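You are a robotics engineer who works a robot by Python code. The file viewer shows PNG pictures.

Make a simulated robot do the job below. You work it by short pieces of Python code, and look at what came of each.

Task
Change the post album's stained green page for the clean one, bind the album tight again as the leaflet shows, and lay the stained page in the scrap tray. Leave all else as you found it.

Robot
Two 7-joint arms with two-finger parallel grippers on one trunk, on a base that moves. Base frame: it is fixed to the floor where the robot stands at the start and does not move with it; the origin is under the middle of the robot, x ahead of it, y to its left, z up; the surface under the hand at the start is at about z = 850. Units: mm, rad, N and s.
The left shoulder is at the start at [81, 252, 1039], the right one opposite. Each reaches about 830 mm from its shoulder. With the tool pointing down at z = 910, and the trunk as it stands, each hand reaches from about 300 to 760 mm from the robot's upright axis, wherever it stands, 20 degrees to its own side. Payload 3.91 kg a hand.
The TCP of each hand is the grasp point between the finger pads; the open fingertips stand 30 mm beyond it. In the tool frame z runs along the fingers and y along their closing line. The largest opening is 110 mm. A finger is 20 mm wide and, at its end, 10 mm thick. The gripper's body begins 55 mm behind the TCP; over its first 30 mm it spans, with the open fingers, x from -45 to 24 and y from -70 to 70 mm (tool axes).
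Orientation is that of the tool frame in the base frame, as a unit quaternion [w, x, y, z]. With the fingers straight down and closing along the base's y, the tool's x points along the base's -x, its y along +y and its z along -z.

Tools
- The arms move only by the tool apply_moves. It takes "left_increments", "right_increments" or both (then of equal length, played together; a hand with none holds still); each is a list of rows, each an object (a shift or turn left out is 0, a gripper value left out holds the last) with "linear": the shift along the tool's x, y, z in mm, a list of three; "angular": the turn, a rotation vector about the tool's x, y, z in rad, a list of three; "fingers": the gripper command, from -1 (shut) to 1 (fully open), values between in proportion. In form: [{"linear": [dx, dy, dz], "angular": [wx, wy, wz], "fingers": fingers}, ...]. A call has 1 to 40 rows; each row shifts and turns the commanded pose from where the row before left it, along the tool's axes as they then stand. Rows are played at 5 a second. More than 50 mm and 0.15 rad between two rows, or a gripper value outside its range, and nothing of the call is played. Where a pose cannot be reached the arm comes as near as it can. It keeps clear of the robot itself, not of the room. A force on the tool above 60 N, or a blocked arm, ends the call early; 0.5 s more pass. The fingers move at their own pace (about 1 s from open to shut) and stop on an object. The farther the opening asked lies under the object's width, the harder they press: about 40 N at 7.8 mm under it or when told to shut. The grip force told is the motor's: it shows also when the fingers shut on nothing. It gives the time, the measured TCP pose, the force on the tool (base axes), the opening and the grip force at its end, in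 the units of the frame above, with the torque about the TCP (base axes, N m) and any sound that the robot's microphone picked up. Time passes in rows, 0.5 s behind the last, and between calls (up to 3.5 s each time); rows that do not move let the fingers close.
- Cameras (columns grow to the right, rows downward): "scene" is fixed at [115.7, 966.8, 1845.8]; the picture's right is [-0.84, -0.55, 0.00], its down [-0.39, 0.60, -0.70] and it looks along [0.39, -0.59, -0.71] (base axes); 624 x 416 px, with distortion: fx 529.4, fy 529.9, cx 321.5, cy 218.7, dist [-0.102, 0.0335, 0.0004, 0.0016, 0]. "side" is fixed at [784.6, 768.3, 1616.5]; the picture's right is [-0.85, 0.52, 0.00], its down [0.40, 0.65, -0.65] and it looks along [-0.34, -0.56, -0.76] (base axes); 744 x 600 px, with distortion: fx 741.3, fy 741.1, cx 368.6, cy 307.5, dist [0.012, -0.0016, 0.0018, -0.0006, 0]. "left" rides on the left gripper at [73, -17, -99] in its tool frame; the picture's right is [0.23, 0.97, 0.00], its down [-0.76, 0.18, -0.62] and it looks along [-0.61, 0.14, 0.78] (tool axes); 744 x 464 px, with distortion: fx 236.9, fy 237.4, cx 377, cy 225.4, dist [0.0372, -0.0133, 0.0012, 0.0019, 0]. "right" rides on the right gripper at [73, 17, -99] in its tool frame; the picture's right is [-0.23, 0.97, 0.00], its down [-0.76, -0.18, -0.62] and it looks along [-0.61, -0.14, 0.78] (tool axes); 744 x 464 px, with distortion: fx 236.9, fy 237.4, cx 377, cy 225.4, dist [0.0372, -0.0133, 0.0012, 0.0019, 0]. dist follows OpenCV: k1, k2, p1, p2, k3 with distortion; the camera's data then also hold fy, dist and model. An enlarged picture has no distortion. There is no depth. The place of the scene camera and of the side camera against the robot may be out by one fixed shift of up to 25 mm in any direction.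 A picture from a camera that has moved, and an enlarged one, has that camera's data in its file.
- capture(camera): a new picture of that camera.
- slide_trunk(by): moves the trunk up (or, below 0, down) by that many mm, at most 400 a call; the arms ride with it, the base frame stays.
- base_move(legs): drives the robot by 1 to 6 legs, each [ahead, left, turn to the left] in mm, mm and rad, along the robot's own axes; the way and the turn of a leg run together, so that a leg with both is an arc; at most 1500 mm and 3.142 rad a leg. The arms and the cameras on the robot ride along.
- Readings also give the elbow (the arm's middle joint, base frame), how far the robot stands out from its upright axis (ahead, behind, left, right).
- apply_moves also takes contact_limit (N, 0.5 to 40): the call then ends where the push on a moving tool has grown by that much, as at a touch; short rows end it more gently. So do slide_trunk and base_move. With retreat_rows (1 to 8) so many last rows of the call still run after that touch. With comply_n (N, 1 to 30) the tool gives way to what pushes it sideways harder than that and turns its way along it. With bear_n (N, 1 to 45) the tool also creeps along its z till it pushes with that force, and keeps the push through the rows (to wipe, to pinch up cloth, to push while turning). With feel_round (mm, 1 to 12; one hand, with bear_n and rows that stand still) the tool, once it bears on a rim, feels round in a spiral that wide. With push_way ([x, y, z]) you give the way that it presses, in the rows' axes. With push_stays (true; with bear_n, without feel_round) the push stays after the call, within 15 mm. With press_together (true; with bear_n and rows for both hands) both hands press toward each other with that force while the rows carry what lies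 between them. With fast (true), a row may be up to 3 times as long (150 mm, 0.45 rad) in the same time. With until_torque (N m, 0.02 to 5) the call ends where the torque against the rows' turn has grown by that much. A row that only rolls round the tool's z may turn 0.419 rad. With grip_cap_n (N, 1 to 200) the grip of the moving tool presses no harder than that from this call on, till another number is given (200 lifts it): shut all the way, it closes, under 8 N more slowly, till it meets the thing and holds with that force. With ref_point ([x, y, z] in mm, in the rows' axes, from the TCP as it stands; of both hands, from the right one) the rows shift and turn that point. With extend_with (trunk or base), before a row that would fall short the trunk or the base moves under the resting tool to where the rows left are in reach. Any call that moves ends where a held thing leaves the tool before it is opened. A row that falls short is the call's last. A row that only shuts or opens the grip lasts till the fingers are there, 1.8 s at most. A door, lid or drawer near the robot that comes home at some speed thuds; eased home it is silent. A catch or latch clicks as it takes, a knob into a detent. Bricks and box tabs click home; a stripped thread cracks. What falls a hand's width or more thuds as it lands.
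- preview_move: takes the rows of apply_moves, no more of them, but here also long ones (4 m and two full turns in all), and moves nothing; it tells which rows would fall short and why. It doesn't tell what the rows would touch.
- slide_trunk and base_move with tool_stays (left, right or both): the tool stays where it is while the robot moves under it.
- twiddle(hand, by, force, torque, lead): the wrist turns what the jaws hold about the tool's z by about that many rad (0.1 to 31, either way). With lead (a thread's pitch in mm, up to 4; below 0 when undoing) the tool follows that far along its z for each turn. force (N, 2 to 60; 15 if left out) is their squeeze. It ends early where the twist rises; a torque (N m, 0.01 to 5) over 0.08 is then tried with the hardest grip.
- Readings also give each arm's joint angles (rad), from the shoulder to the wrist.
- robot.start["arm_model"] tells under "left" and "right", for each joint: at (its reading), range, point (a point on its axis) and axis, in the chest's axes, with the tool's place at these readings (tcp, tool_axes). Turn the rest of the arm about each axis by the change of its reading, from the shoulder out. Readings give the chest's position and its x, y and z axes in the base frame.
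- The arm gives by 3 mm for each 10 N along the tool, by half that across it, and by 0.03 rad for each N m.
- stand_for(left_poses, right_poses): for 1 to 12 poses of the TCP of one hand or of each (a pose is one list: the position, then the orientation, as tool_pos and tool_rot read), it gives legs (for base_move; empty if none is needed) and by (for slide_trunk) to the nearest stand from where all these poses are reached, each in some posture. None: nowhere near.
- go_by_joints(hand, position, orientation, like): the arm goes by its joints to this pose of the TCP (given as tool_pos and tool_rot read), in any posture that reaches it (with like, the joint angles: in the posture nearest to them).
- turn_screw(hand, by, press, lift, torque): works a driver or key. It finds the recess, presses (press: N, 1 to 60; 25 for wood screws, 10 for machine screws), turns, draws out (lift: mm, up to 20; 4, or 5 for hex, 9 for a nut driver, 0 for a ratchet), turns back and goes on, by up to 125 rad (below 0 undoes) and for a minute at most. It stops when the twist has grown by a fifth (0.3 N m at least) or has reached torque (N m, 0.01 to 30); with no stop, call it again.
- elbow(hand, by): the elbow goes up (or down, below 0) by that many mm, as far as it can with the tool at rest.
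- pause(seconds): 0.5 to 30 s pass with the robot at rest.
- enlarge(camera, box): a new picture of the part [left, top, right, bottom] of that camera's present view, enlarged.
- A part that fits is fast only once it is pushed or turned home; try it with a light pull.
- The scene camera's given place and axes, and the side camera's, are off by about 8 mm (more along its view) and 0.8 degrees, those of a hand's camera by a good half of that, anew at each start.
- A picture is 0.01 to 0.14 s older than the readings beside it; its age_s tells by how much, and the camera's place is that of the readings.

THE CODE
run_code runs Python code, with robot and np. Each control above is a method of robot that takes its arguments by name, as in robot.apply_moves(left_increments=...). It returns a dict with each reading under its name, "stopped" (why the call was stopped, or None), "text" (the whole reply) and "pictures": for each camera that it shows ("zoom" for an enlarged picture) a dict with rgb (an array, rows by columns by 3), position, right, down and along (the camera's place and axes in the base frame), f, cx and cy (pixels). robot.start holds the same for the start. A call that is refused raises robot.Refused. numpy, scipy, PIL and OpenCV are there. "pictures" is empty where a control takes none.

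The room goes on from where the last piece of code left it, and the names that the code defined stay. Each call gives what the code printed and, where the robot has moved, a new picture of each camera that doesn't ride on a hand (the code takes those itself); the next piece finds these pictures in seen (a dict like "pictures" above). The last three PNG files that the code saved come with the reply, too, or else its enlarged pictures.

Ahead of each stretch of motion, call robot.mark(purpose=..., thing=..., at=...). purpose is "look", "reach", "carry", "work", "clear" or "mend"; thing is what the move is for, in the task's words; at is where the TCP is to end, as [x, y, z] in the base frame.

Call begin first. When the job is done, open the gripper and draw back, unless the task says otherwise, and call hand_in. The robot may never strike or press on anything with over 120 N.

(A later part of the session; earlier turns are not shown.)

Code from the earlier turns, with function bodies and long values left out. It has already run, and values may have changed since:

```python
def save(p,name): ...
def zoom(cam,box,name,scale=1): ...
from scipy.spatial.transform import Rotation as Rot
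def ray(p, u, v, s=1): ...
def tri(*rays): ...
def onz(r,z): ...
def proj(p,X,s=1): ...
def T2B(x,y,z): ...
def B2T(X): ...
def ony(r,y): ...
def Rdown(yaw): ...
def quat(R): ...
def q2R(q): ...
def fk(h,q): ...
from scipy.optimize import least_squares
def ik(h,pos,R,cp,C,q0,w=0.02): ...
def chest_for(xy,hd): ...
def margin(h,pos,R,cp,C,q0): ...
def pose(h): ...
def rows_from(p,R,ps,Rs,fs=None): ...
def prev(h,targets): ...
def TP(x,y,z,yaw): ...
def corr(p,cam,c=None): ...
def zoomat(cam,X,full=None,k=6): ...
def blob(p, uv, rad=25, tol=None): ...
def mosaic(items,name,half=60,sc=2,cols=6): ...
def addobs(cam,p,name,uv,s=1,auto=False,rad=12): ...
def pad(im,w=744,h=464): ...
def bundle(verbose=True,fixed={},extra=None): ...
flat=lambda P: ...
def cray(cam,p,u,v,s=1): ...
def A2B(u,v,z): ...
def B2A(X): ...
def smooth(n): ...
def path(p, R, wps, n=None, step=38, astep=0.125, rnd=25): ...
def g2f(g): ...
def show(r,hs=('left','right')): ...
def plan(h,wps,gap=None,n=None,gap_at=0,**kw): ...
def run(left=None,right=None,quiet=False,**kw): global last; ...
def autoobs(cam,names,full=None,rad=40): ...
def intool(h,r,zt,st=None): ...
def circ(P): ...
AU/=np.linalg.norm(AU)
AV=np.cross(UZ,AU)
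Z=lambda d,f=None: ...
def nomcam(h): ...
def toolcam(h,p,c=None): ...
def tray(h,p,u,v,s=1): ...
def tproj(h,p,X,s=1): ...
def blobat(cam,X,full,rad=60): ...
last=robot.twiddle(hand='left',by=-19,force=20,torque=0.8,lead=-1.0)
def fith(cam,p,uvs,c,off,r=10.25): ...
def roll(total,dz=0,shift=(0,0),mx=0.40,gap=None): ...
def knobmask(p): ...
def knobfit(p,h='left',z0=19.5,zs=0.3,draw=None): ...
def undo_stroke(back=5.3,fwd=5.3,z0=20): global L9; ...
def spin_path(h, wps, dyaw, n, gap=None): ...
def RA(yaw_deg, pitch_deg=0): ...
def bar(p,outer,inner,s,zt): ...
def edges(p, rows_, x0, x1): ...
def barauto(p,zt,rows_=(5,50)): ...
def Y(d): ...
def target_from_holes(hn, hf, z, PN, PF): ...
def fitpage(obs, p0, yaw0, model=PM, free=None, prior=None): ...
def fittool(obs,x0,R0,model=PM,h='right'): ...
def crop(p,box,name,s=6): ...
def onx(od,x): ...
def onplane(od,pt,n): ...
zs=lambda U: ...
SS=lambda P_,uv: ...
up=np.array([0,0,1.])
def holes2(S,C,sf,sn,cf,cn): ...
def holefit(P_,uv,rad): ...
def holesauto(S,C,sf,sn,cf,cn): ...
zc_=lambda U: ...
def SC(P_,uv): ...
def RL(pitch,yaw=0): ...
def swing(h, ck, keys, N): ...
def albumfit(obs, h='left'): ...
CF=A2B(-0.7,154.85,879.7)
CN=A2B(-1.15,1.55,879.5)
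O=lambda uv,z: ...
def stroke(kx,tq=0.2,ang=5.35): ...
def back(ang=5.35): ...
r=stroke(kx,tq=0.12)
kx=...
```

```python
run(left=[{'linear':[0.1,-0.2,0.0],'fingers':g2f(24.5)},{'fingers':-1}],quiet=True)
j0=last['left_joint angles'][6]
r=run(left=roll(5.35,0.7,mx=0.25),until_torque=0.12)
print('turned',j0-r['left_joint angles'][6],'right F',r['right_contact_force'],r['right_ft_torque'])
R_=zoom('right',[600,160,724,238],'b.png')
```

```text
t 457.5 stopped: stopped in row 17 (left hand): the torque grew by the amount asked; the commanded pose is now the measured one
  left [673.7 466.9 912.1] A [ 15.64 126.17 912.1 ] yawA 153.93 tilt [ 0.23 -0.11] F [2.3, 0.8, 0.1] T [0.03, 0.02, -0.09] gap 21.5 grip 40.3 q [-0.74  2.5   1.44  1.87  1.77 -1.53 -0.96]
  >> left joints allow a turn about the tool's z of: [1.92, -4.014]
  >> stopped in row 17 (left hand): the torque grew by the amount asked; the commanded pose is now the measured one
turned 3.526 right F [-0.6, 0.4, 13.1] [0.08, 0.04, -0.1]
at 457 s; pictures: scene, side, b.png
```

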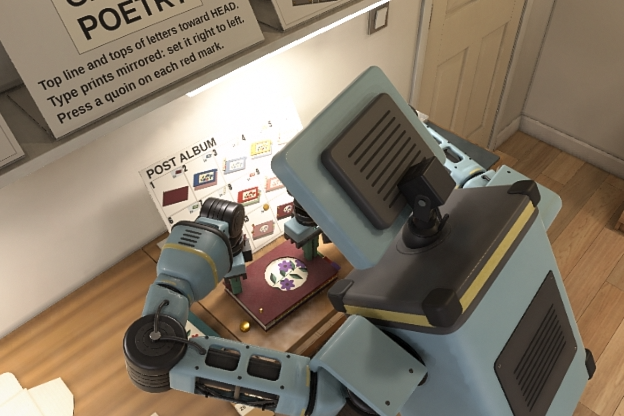

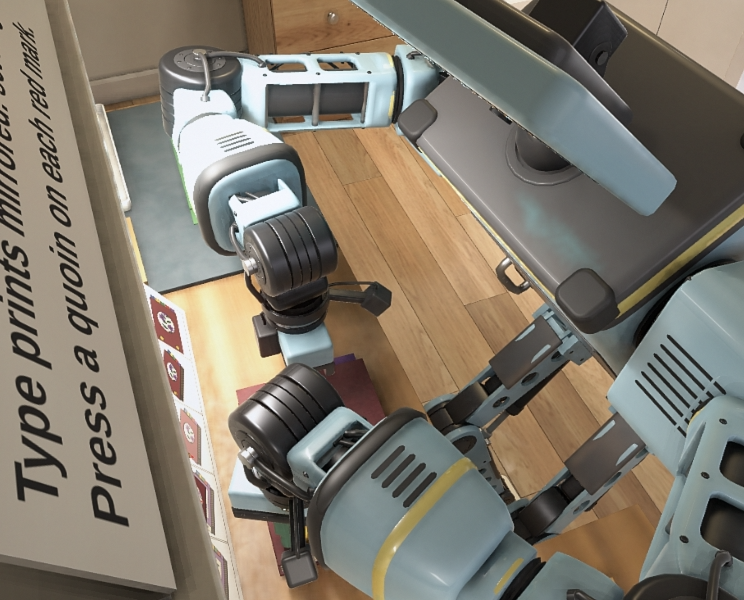

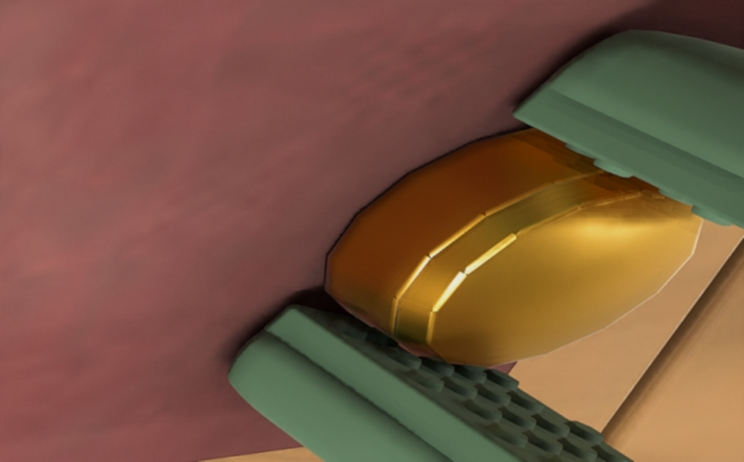

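```python
j0=last['left_joint angles'][6]
r=run(left=[{'angular':[0,0,0.08]}]*5+[{}]*3,until_torque=0.26)
print('turned',j0-r['left_joint angles'][6],'right F',r['right_contact_force'],r['right_ft_torque'])
print(r['text'])
```

```text
t 460.4 stopped: None
  left [672.4 467.9 911.7] A [ 14.96 124.68 911.7 ] yawA 131.60 tilt [0. 0.] F [1.2, -0.1, 1.0] T [-0.12, -0.05, 0.16] gap 20.5 grip 39.9 q [-0.74  2.5   1.44  1.87  1.76 -1.53 -1.35]
  >> left joints allow a turn about the tool's z of: [1.571, -4.363]
turned 0.3860000000000001 right F [-1.7, -1.9, 15.5] [0.02, 0.05, -0.08]
time: 460.4
left_tool_pos: [672.4, 467.9, 911.7]
left_tool_rot: [0.0, 0.968, 0.249, 0.0]
left_contact_force: [1.2, -0.1, 1.0]
left_mean force: [-0.61, -1.35, 1.6]
left_ft_torque: [-0.12, -0.05, 0.16]
left_finger_gap: 20.5
left_grip_force: 39.9
left_joint angles: [-0.738, 2.501, 1.442, 1.871, 1.765, -1.531, -1.346]
left_elbow: [557.6, 751.6, 1106.0]
right_tool_pos: [585.6, 301.3, 910.6]
right_tool_rot: [0.001, 0.113, 0.994, 0.0]
right_contact_force: [-1.7, -1.9, 15.5]
right_mean force: [0.17, -0.93, 14.89]
right_still pressing with: 14
right_ft_torque: [0.02, 0.05, -0.08]
right_finger_gap: 5.8
right_grip_force: 0.1
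right_joint angles: [2.278, 0.328, -1.518, 1.939, 1.709, -1.613, 1.77]
right_elbow: [547.2, -1.8, 1082.1]
left joints allow a turn about the tool's z of: [1.571, -4.363]
trunk travel left (down, up): [-300.0, 214.0]
robot x, y, heading: [171.0, 355.4, -0.076]
stands out: [568.0, 316.0, 492.0, 386.0]
chest position: [234.0, 350.4, 1051.4]
chest axes: [[0.8319, -0.0635, -0.5513], [0.0762, 0.9971, 0.0002], [0.5497, -0.0422, 0.8343]]
at 460 s; pictures: scene, side
```

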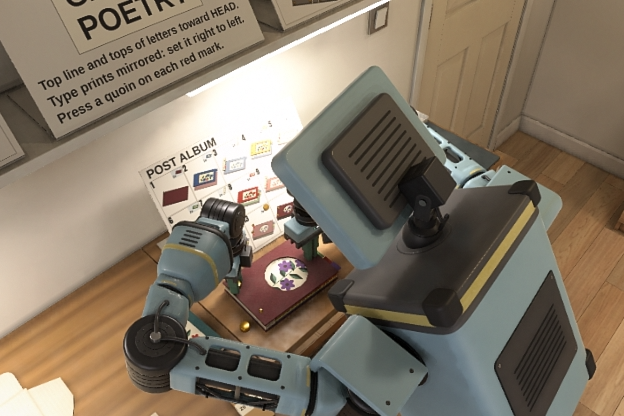

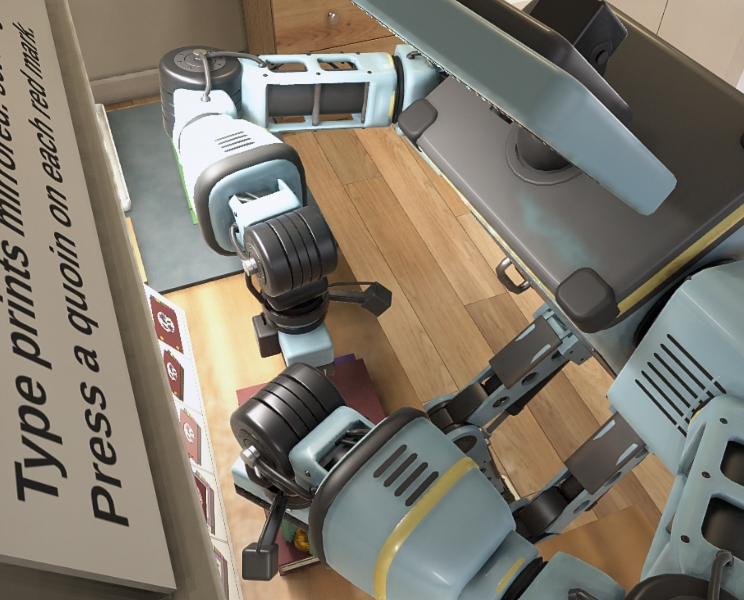

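```python
LK0=zoom('left',[315,140,439,220],'a.png')
j0=last['left_joint angles'][6]
r=run(left=[{'angular':[0,0,0.07]}]*6+[{}]*2,until_torque=0.19)
print('turned',j0-r['left_joint angles'][6],'right F',r['right_contact_force'],r['right_ft_torque'])
LK=zoom('left',[315,140,439,220],'b.png')
```

```text
t 461.7 stopped: stopped in row 5 (left hand): the torque grew by the amount asked; the commanded pose is now the measured one
  left [671.9 467.9 911.7] A [ 15.07 124.2  911.7 ] yawA 120.11 tilt [ 0.3  -0.13] F [0.6, -1.3, 0.4] T [-0.03, 0.02, -0.11] gap 20.6 grip 40.1 q [-0.74  2.5   1.45  1.87  1.77 -1.54 -1.55]
  >> left joints allow a turn about the tool's z of: [1.396, -4.538]
  >> stopped in row 5 (left hand): the torque grew by the amount asked; the commanded pose is now the measured one
turned 0.20599999999999996 right F [0.1, 2.3, 12.3] [0.06, 0.07, -0.07]
at 462 s; pictures: scene, side, a.png, b.png
```

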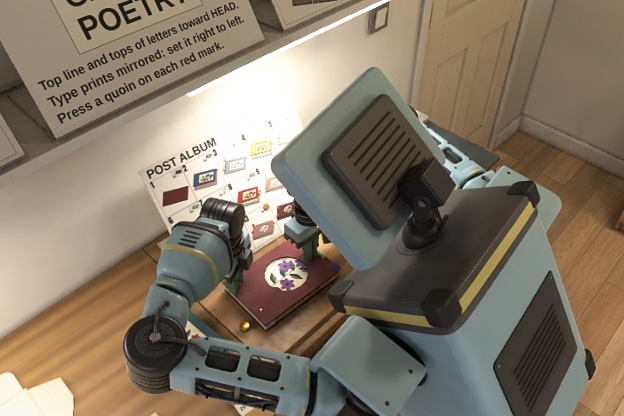

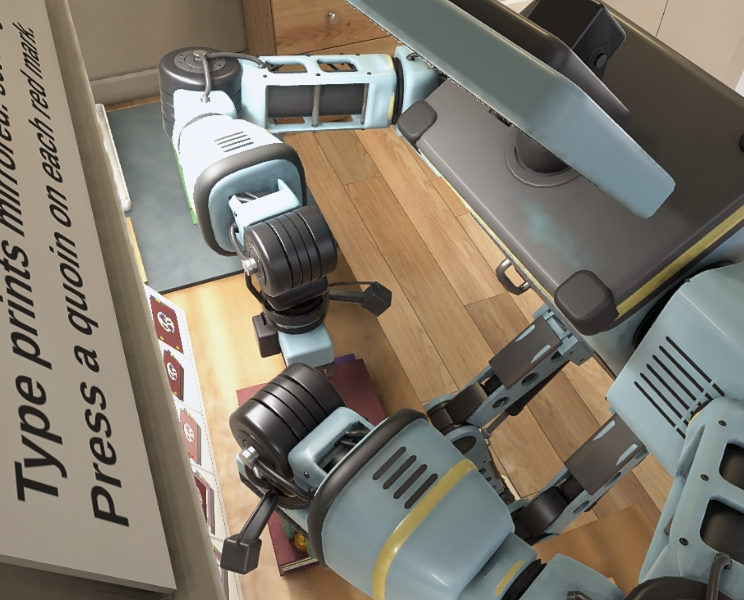

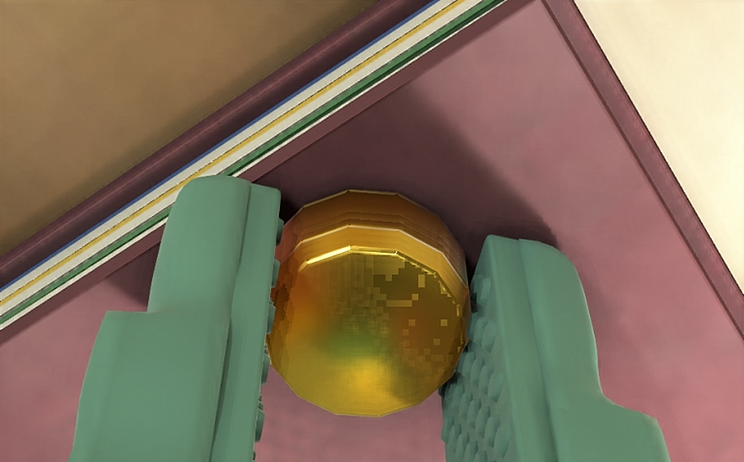

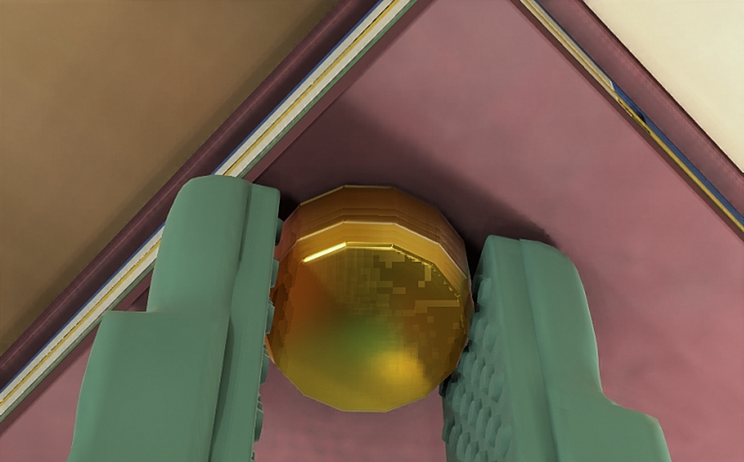

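```python
p,R=pose('left')
robot.mark(purpose='clear',thing='far knob',at=(p+up*16).tolist())
r=run(left=[{'fingers':g2f(31)},Z(-5),Z(-8)],quiet=True)
p,R=pose('left'); y_now=np.degrees(np.arctan2(R[:,0]@AV,R[:,0]@AU))
dy=np.radians((-2-y_now)%360); print(y_now,dy)
KNw=A2B(-27.7,44.4,884.5)
robot.mark(purpose='reach',thing='near knob',at=KNw.tolist())
rows=spin_path('left',[p+up*5-AU*10,A2B(-28,48,926),A2B(-28,44.4,915)],dy,13)
print([round(x['angular'][2],2) for x in rows])
rows+=[Z(12),Z(11),Z(6),Z(1.5)]
try:
    r=run(left=rows)
except robot.Refused as e:
    print('refused',e)
LK=zoom('left',[315,140,439,220],'a.png'); print(knobfit(LK,z0=23.5,zs=1.5,draw='b.png'))
```

```text
120.46566859829852 4.1457561694830485
[-0.1, -0.29, -0.38, -0.38, -0.38, -0.38, -0.38, -0.38, -0.38, -0.38, -0.38, -0.29, -0.1]
refused row 2 steps farther than a row can; nothing moved
(array([-0.13,  0.17, 33.04]), np.float64(0.8251005089954806))
at 463 s; pictures: scene, side, a.png, b.png
```

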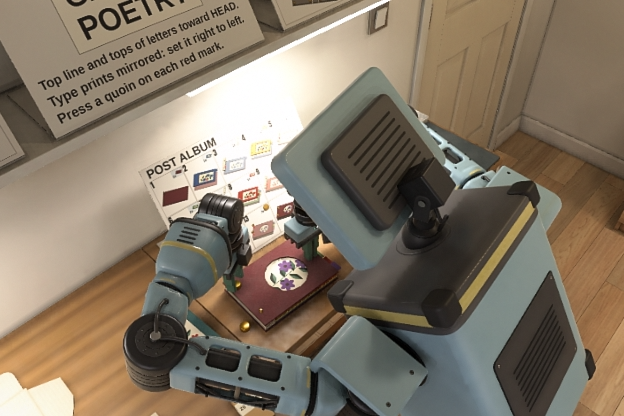

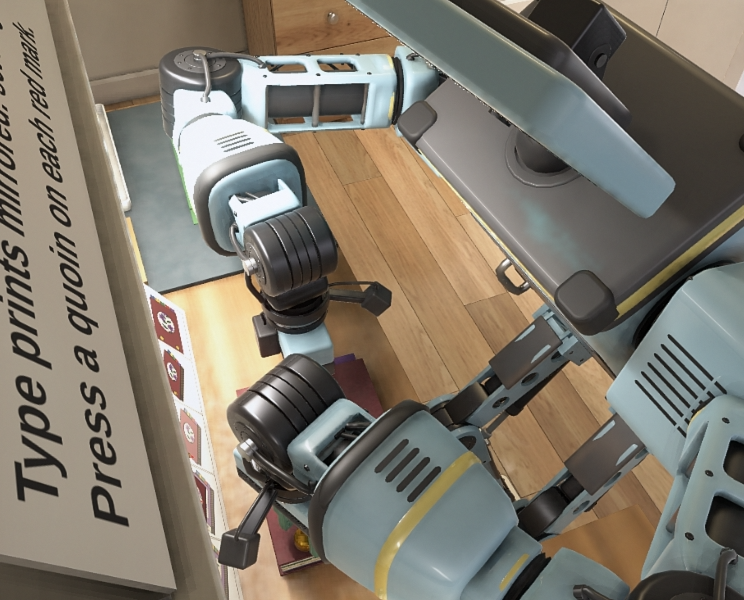

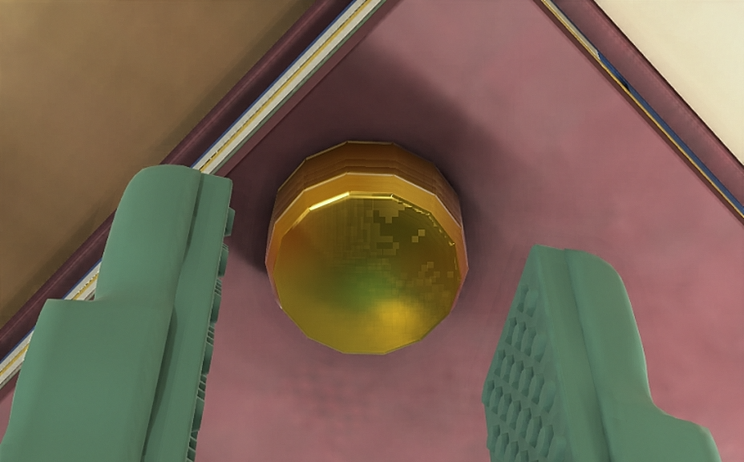

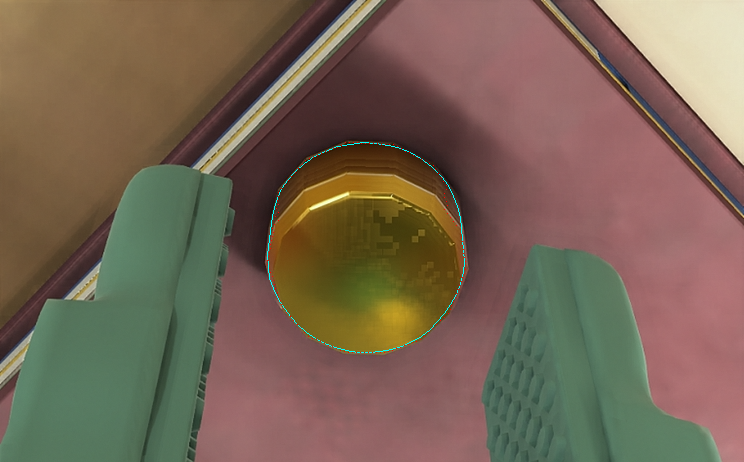

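```python
r=run(left=rows[:13]+[Z(10),Z(10),Z(6),Z(2)],fast=True)
LK=zoom('left',[315,140,439,220],'a.png'); kx,_=knobfit(LK,z0=26,zs=2,draw='b.png'); print(kx)
```

```text
t 466.9 stopped: None
  left [603.4 527.3 888.6] A [-27.76  44.28 888.6 ] yawA -2.53 tilt [-0.35  0.29] F [-0.7, 0.6, -0.2] T [0.06, -0.02, 0.0] gap 31.1 grip 0.2 q [-0.43  2.32  1.07  2.21  1.82 -1.3   2.64]
  >> left joints allow a turn about the tool's z of: [5.585, -0.349]
[ 0.03 -0.7  27.51]
at 467 s; pictures: scene, side, a.png, b.png
```

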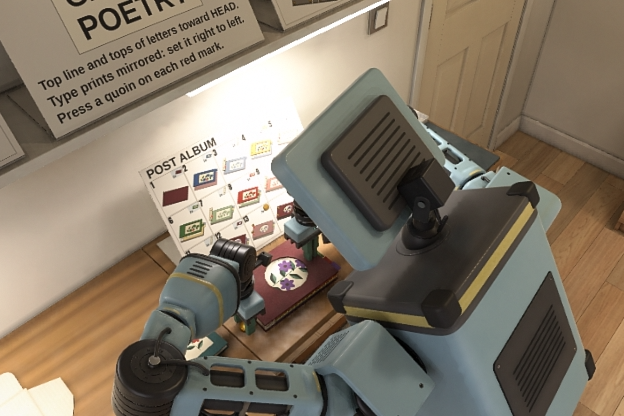

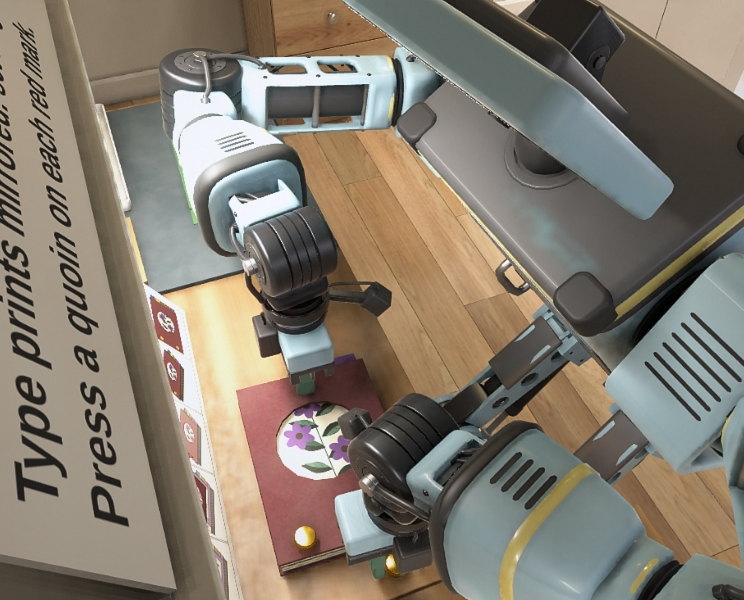

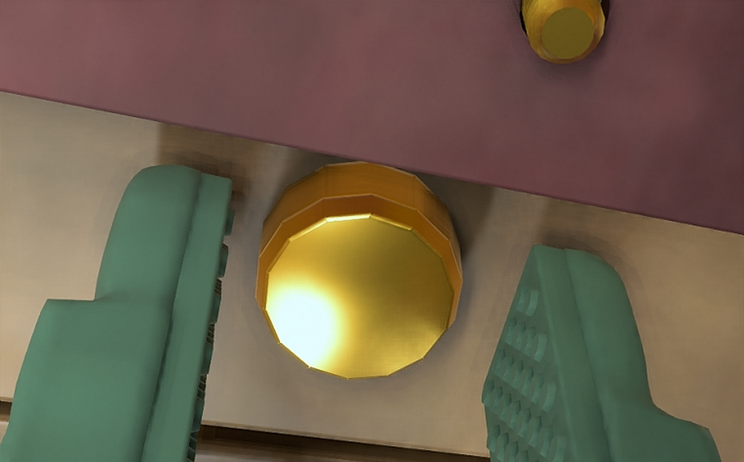

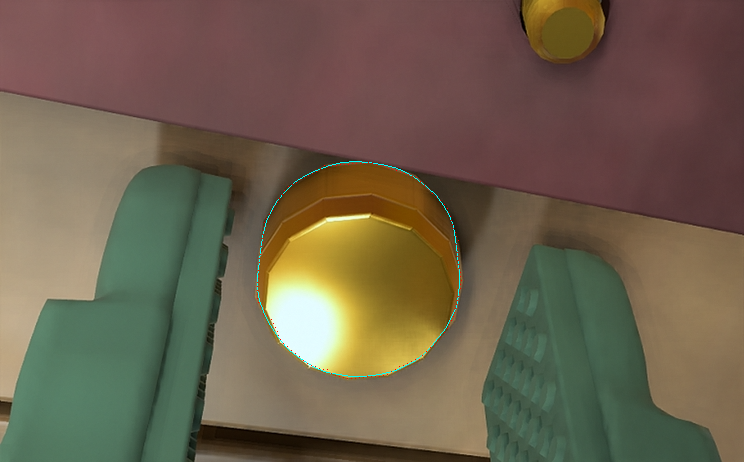

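```python
L5=zoom('left',[330,90,454,168],'c.png'); pL5=pose('left')
r=run(left=[{'linear':[0,-0.4,3.2]},Z(2.3),Z(1.2)],contact_limit=3,quiet=True)
LK=zoom('left',[315,140,439,220],'a.png'); kx,_=knobfit(LK,z0=20.8,zs=1); print(kx,r['stopped'])
if abs(kx[2]-20.8)<1.3 and abs(kx[0])<1.3:
    r=run(left=[{'fingers':g2f(25)},{'fingers':-1}])
    LK=zoom('left',[315,140,439,220],'a.png'); kx,_=knobfit(LK,z0=kx[2],zs=0.4,draw='a.png'); print(kx)
S1=zoom('side',[270,470,434,580],'b.png')
```

```text
[ 0.38  0.09 22.2 ] None
at 468 s; pictures: scene, side, c.png, a.png, b.png
```

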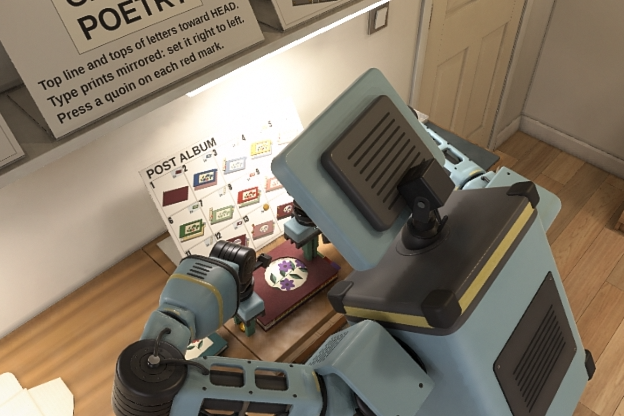

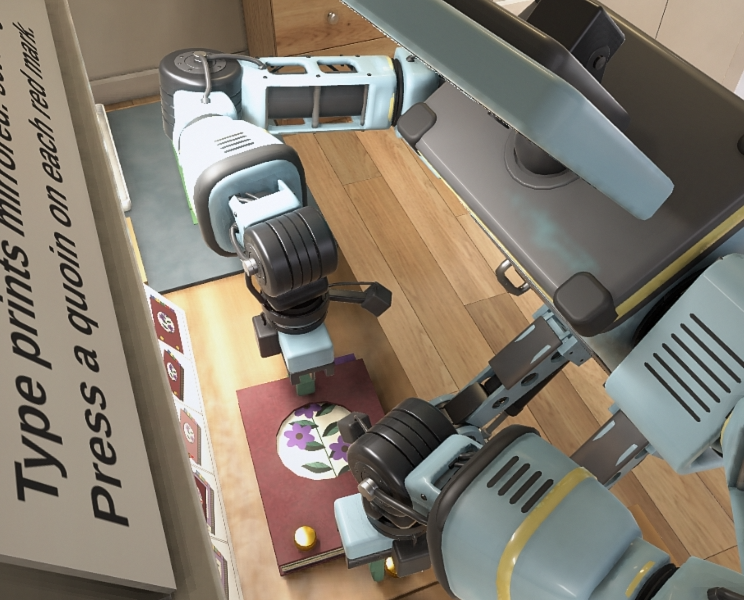

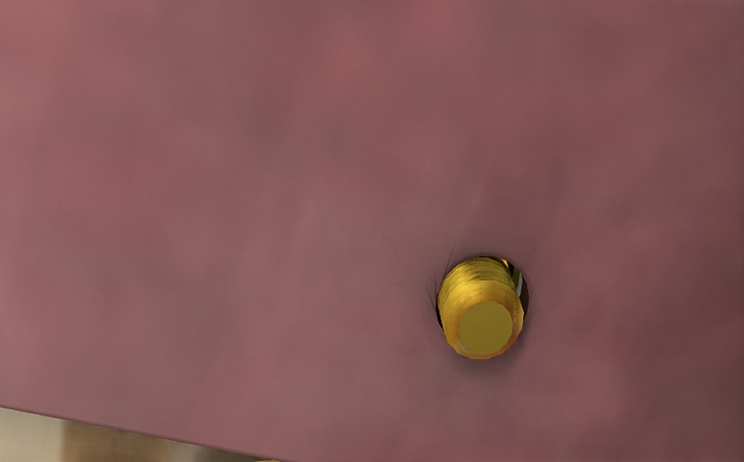

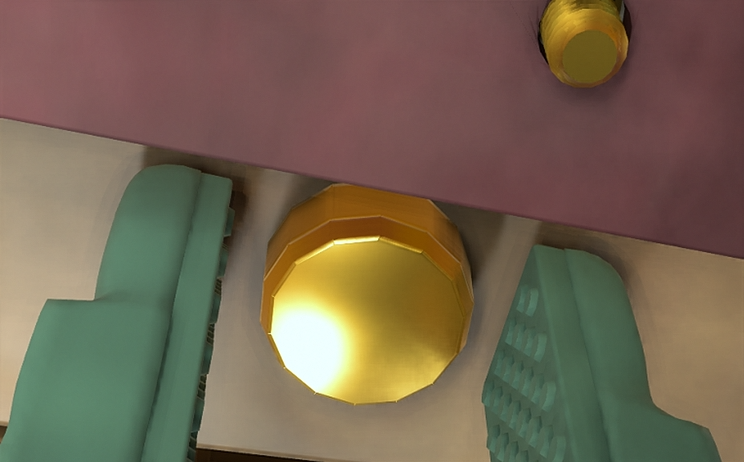

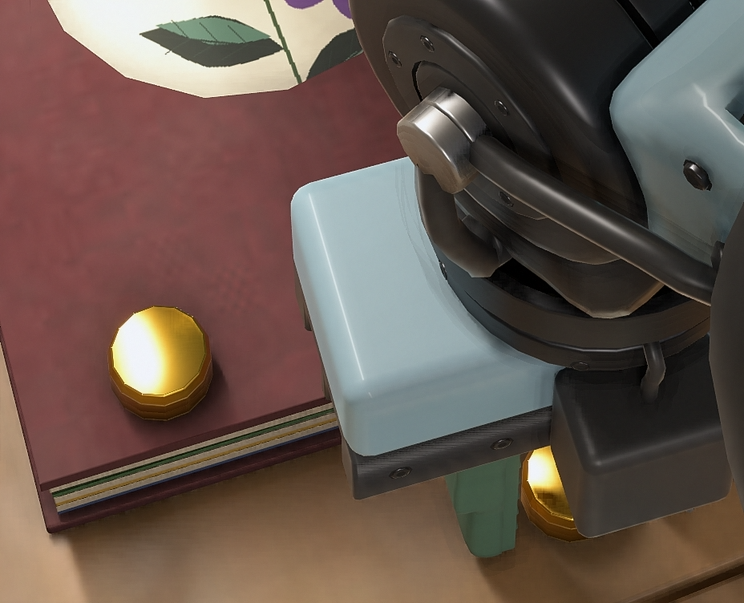

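```python
r=run(left=[{'linear':[0.2,0,1.1],'fingers':g2f(25)},{'fingers':-1}])
LK=zoom('left',[315,140,439,220],'a.png'); kx,_=knobfit(LK,z0=21,zs=0.7); print(kx)
L5=zoom('left',[385,110,509,188],'b.png'); L6=zoom('left',[30,30,330,215],'c.png')
```

```text
t 468.3 stopped: None
  left [603.8 526.7 881.9] A [-27.26  44.8  881.9 ] yawA -2.37 tilt [-0.25  0.06] F [-0.8, 1.6, 3.2] T [0.05, 0.02, -0.06] gap 21.0 grip 40.0 q [-0.44  2.33  1.06  2.21  1.81 -1.29  2.65]
  >> left joints allow a turn about the tool's z of: [5.585, -0.349]
[-0.93  0.45 23.54]
at 468 s; pictures: scene, side, a.png, b.png, c.png
```

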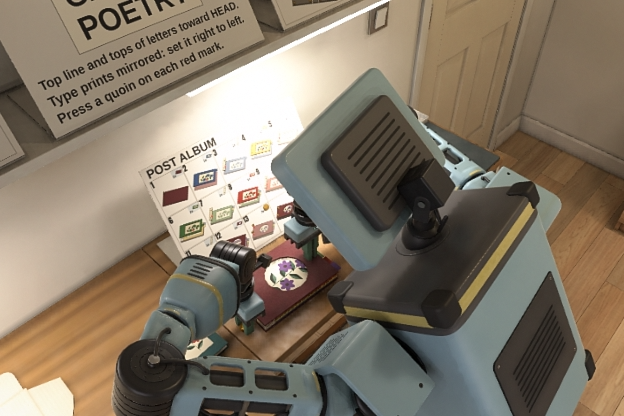

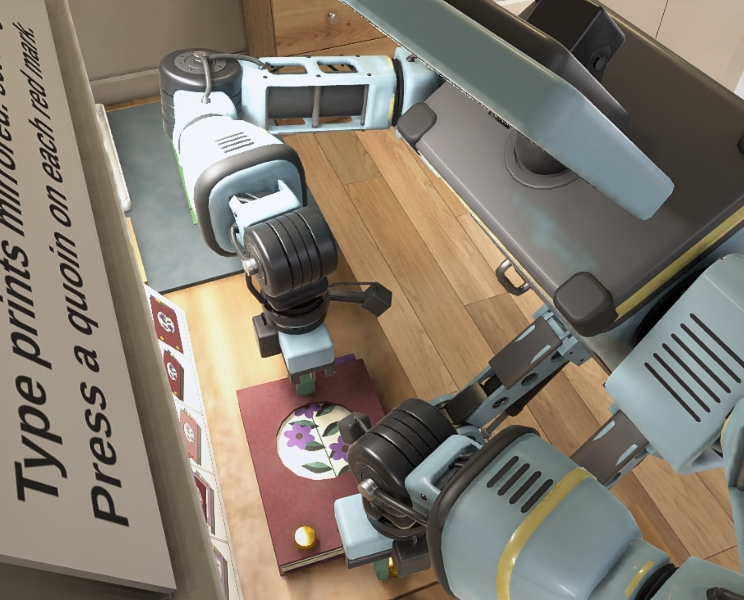

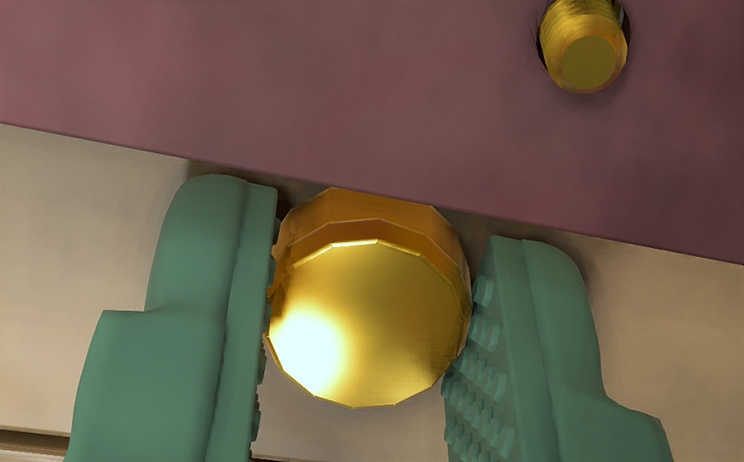

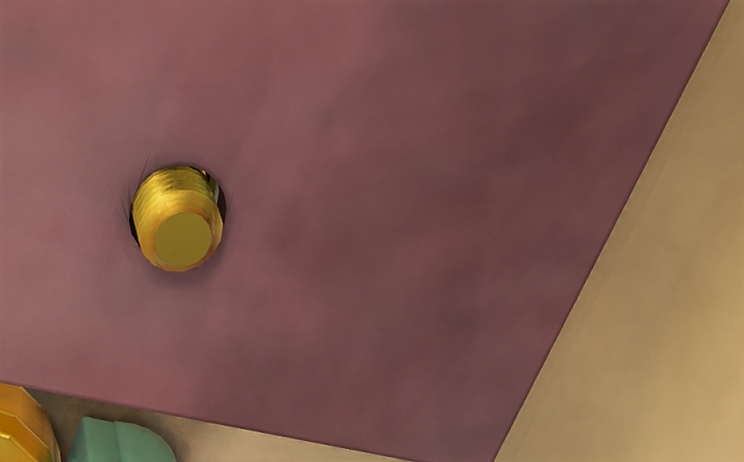

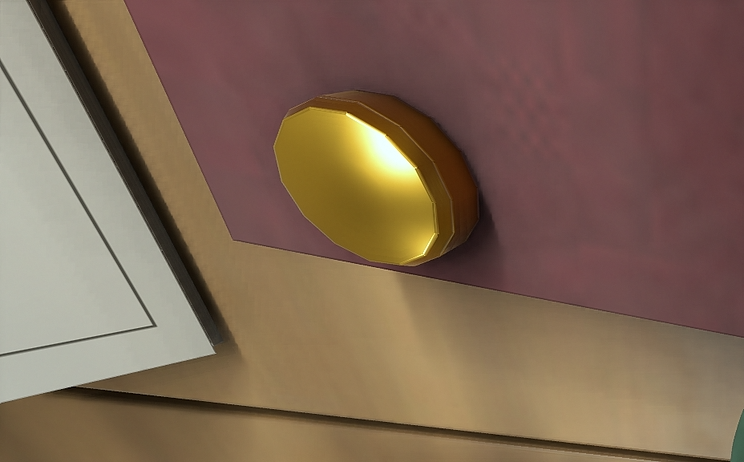

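```python
pe2,Re2=albumfit([(L6,(233,240),CF),(L5,(486.9,477),CN)])
O=lambda uv,z: pe2+Re2@onplane(tray('left',L5,*uv),Re2.T@(np.r_[pe2[:2],z]-pe2),Re2.T@up)
PN2=O((182,238.5),885.4); print('post',B2A(PN2),'hole',B2A(O((178,215),879.5)))
p,R=pose('left'); dpost=Re2.T@(PN2-pe2); print(dpost)
Rv=RL(0,-2.4); tp=p+R@np.array([dpost[0]+0.2,dpost[1],0]); tp[2]=921.5
rl=plan('left',[(p+up*33+AU*4,Rv),(tp-AU*16+up*1.5+AV*3,Rv),(tp,Rv)],n=8,rnd=8)
print([np.round(x['linear'],0).tolist() for x in rl])
robot.mark(purpose='carry',thing='near knob',at=tp.tolist())
r=run(left=rl)
LK=zoom('left',[315,140,439,220],'a.png'); L5=zoom('left',[370,150,494,228],'b.png'); L6=zoom('left',[80,110,280,235],'c.png')
kx,_=knobfit(LK,z0=21,zs=0.7); print(kx)
```

```text
err [0. 0.] tcp [-26.78  41.97 880.38] dyaw 0.81
post [ 15.43  34.14 885.4 ] hole [ 14.96  33.55 879.5 ]
[42.39  6.68 -5.21]
[[0.0, -0.0, -3.0], [1.0, -0.0, -10.0], [1.0, -0.0, -12.0], [5.0, 1.0, -9.0], [10.0, 2.0, -4.0], [11.0, 2.0, -2.0], [10.0, 1.0, 0.0], [3.0, 0.0, 0.0]]
t 470.2 stopped: None
  left [587.6 489.  920.7] A [ 13.09  37.32 920.7 ] yawA -2.53 tilt [ 0.09 -0.07] F [-0.2, 0.4, -0.4] T [0.02, -0.01, 0.03] gap 20.9 grip 40.4 q [-0.4   2.43  1.15  2.2   1.93 -1.32  2.73]
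  >> left joints allow a turn about the tool's z of: [5.76, -0.349]
[-0.56  0.44 23.26]
at 470 s; pictures: scene, side, a.png, b.png, c.png
```

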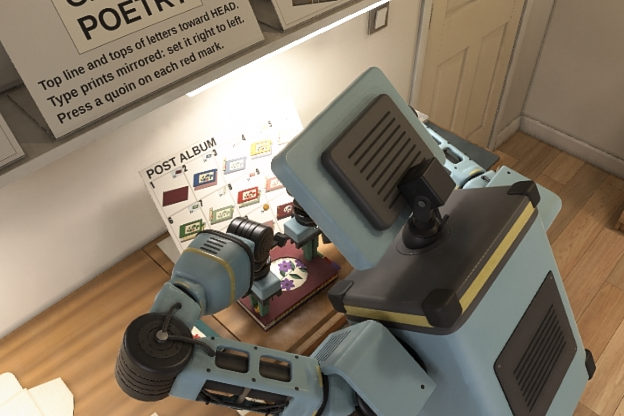

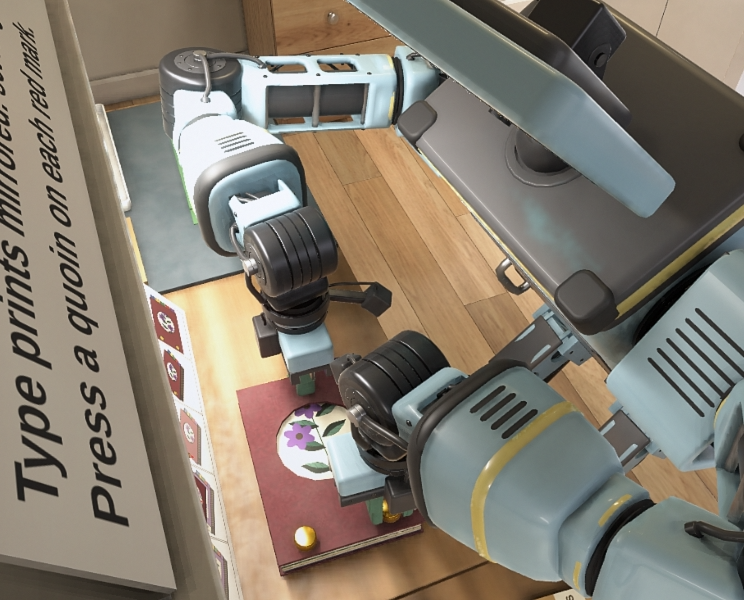

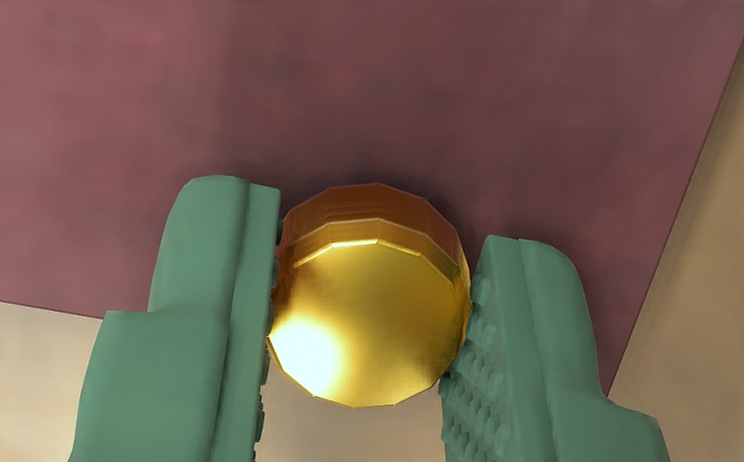

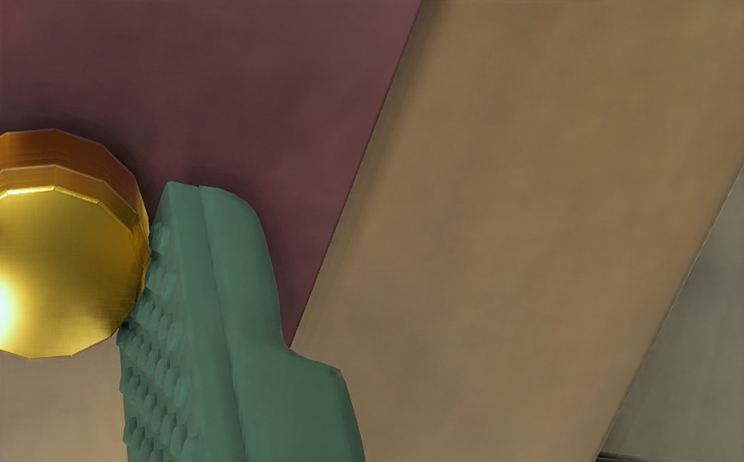

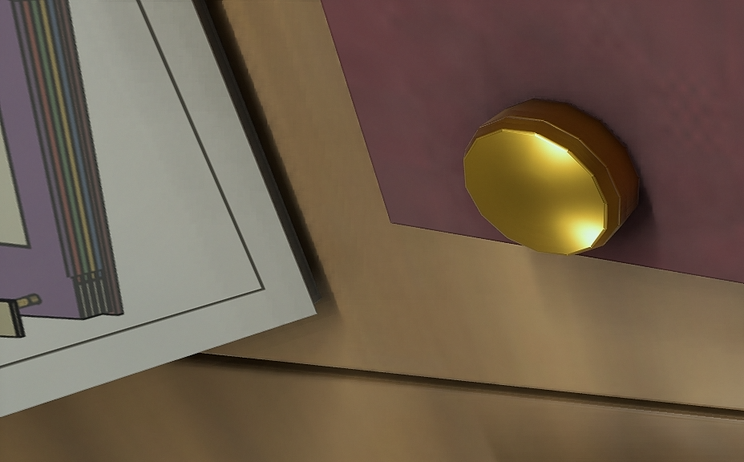

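```python
def coverfit(spine,near,far_corner,h='left'):
    p,R=pose(h)
    def un(x): return x[:3],Rot.from_rotvec([0,0,x[3]]).as_matrix()@R
    ev=(CF-CN)/np.linalg.norm(CF-CN); eu=np.cross(ev,up)
    def f(x):
        t,Rr=un(x); W=lambda P_,uv: onplane((t+Rr@tray(h,P_,*uv)[0],Rr@tray(h,P_,*uv)[1]),CN,up)
        res=[(W(*a)-CN)@eu for a in spine]+[(W(*a)-CN)@ev for a in near]+list((W(*far_corner)-CF)[:2]); return np.array(res)
    s=least_squares(f,np.r_[p,0]); print('err',s.fun.round(2),'tcp',B2A(s.x[:3]),'dyaw',np.degrees(s.x[3]).round(2)); return un(s.x)
pe2,Re2=coverfit([(LK,(0,302)),(LK,(104,317.5)),(L6,(744,283))],[(LK,(744,44)),(LK,(608,397)),(L5,(421,0)),(L5,(290,347))],(L6,(391,222)))
print('post in tool',Re2.T@(PN2-pe2))
S1=zoom('side',[340,470,440,550],'a.png'); R50=zoom('right',[600,60,744,170],'b.png')
```

```text
err [-0.2   0.13  0.   -0.12 -0.09  0.22 -0.01 -0.02 -0.07] tcp [ 14.05  35.25 918.17] dyaw 0.8
post in tool [ 1.36  1.02 32.77]
at 470 s; pictures: a.png, b.png
```

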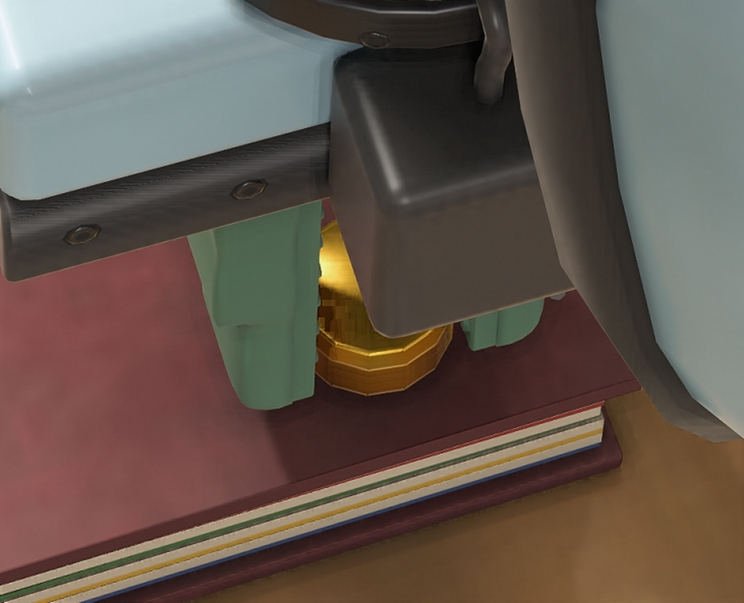

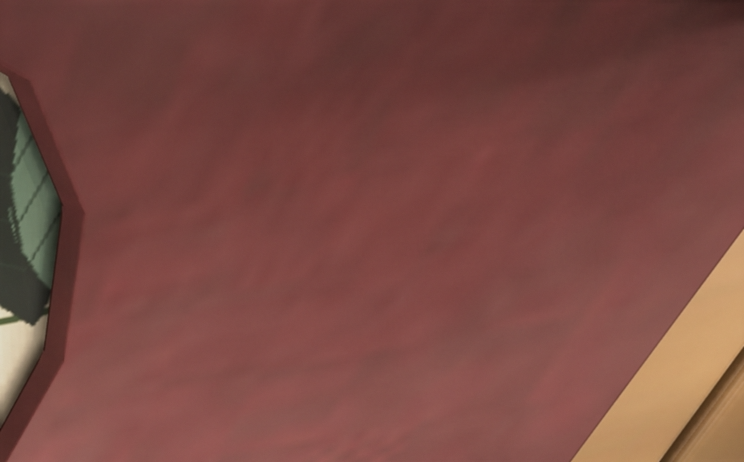

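```python
r=run(left=[{'linear':[0.8,0.6,0.0]},Z(0.6),Z(0.8),Z(0.8),Z(0.8),Z(0.8),Z(0.8),Z(0.8),Z(0.8)],contact_limit=4,comply_n=1.0)
LK=zoom('left',[315,140,439,220],'a.png'); L6=zoom('left',[80,110,280,235],'c.png'); S1=zoom('side',[340,470,440,550],'b.png')
```

```text
t 471.9 stopped: stopped in row 7 (left hand): the force on the tool changed by as much as was asked; the commanded pose now lies on the row's line, as far along as the tool got
  left [586.6 488.9 916.6] A [ 13.41  36.36 916.6 ] yawA -2.37 tilt [ 0.01 -0.16] F [-2.1, 2.0, 0.3] T [0.07, 0.0, 0.02] gap 20.9 grip 39.8 q [-0.4   2.43  1.14  2.2   1.92 -1.31  2.73]
  >> left joints allow a turn about the tool's z of: [5.76, -0.349]
  >> stopped in row 7 (left hand): the force on the tool changed by as much as was asked; the commanded pose now lies on the row's line, as far along as the tool got
at 472 s; pictures: scene, side, a.png, c.png, b.png
```

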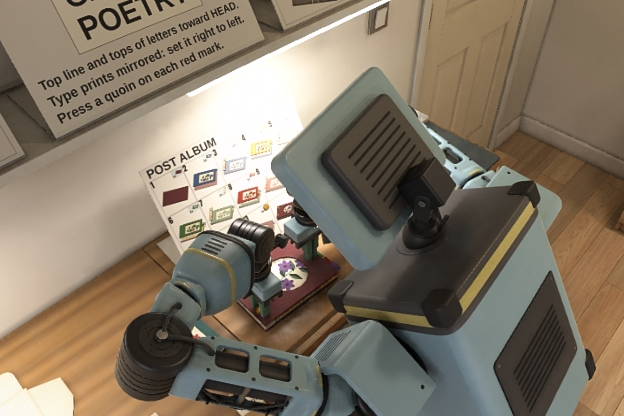

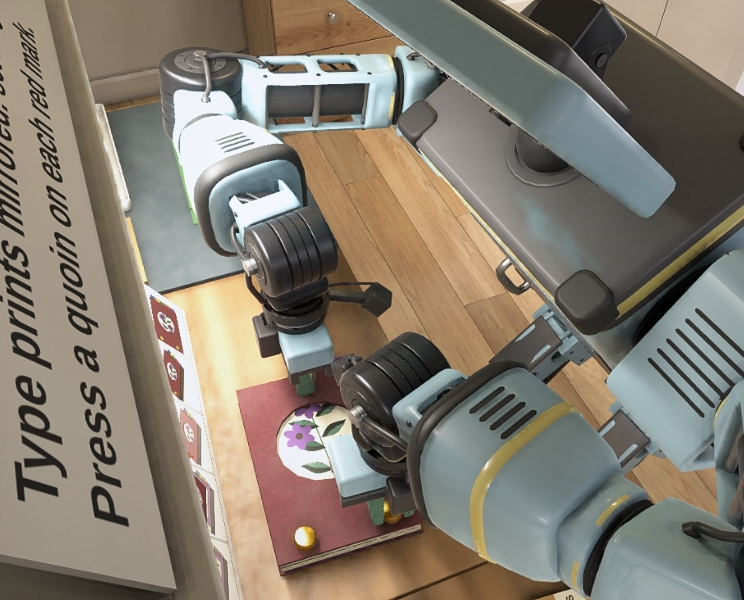

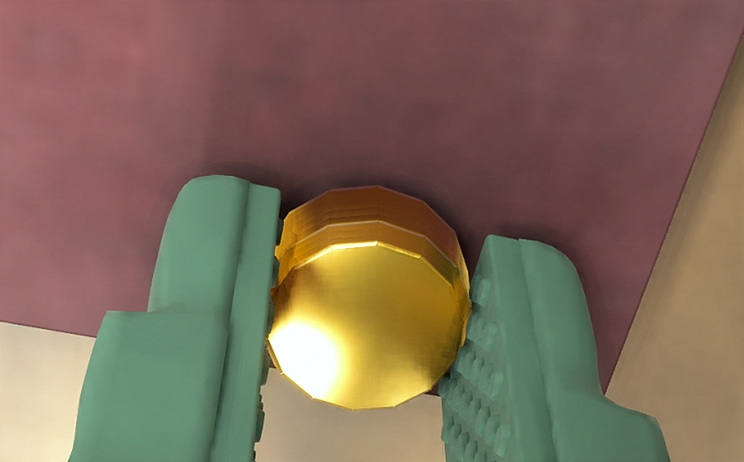

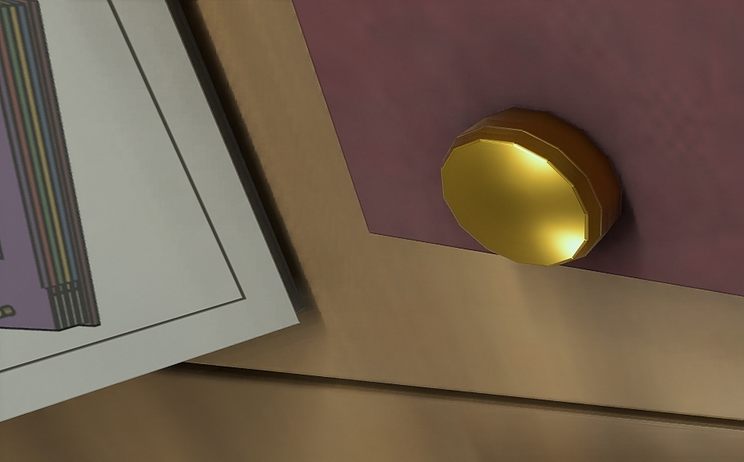

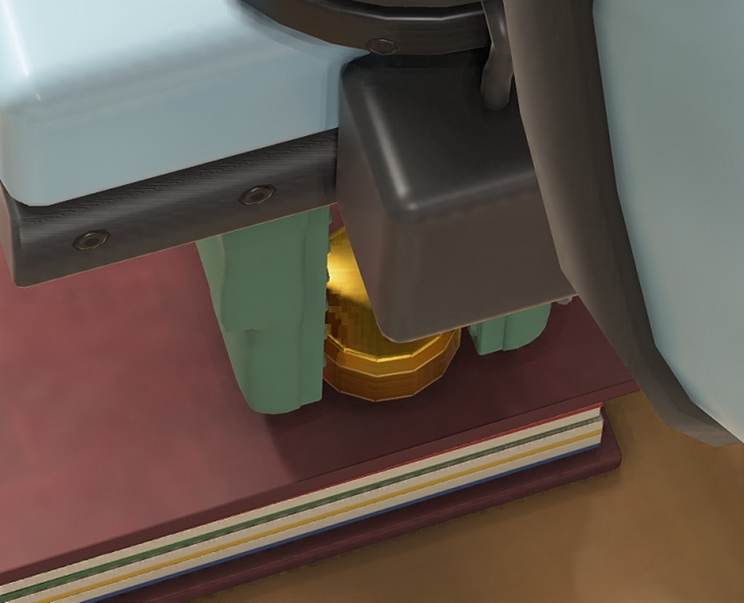

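```python
pe2,Re2=coverfit([(LK,(0,322)),(LK,(97,336.5)),(L6,(744,296))],[(LK,(744,32)),(LK,(606,395))],(L6,(370,233)))
print('post in tool',Re2.T@(PN2-pe2),'cover at tool z',pe2[2]-879.5)
```

```text
err [-0.18  0.08  0.07  0.06 -0.06 -0.01 -0.03] tcp [ 14.65  33.86 914.85] dyaw 0.64
post in tool [ 0.76 -0.39 29.45] cover at tool z 35.34920770300607
at 472 s; pictures: none, as the robot has not moved
```

```python
robot.mark(purpose='work',thing='near knob',at=np.r_[pose('left')[0][:2],911].tolist())
r=run(left=roll(5.4),bear_n=4,until_torque=0.2)
print(r['right_contact_force'])
if not r['stopped']:
    r=run(left=[Z(-1.0,g2f(30))]+roll(-5.4))
LK=zoom('left',[315,140,439,220],'a.png'); L6=zoom('left',[80,110,280,235],'c.png'); S1=zoom('side',[340,470,440,550],'b.png')
kx,_=knobfit(LK,z0=21,zs=1.0); print(kx)
```

```text
t 476.3 stopped: None
  left [586.1 488.8 916.6] A [ 13.61  35.9  916.6 ] yawA 47.98 tilt [-0.19  0.17] F [1.9, 0.7, 4.5] T [0.01, 0.06, 0.01] gap 20.9 grip 40.6 q [-0.59  2.38  1.36  2.21  1.84 -1.46 -2.62]
  >> left joints allow a turn about the tool's z of: [0.349, -5.76]
[-0.7, -2.7, 15.3]
t 480.2 stopped: None
  left [585.9 488.8 916.5] A [ 13.66  35.7  916.5 ] yawA -2.05 tilt [ 0.02 -0.16] F [0.7, 0.2, 0.0] T [0.03, 0.01, 0.02] gap 30.0 grip 0.0 q [-0.25  2.49  0.98  2.21  1.99 -1.18  2.68]
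  >> left joints allow a turn about the tool's z of: [5.76, -0.349]
[-0.03  0.06 21.96]
at 480 s; pictures: scene, side, a.png, c.png, b.png
```

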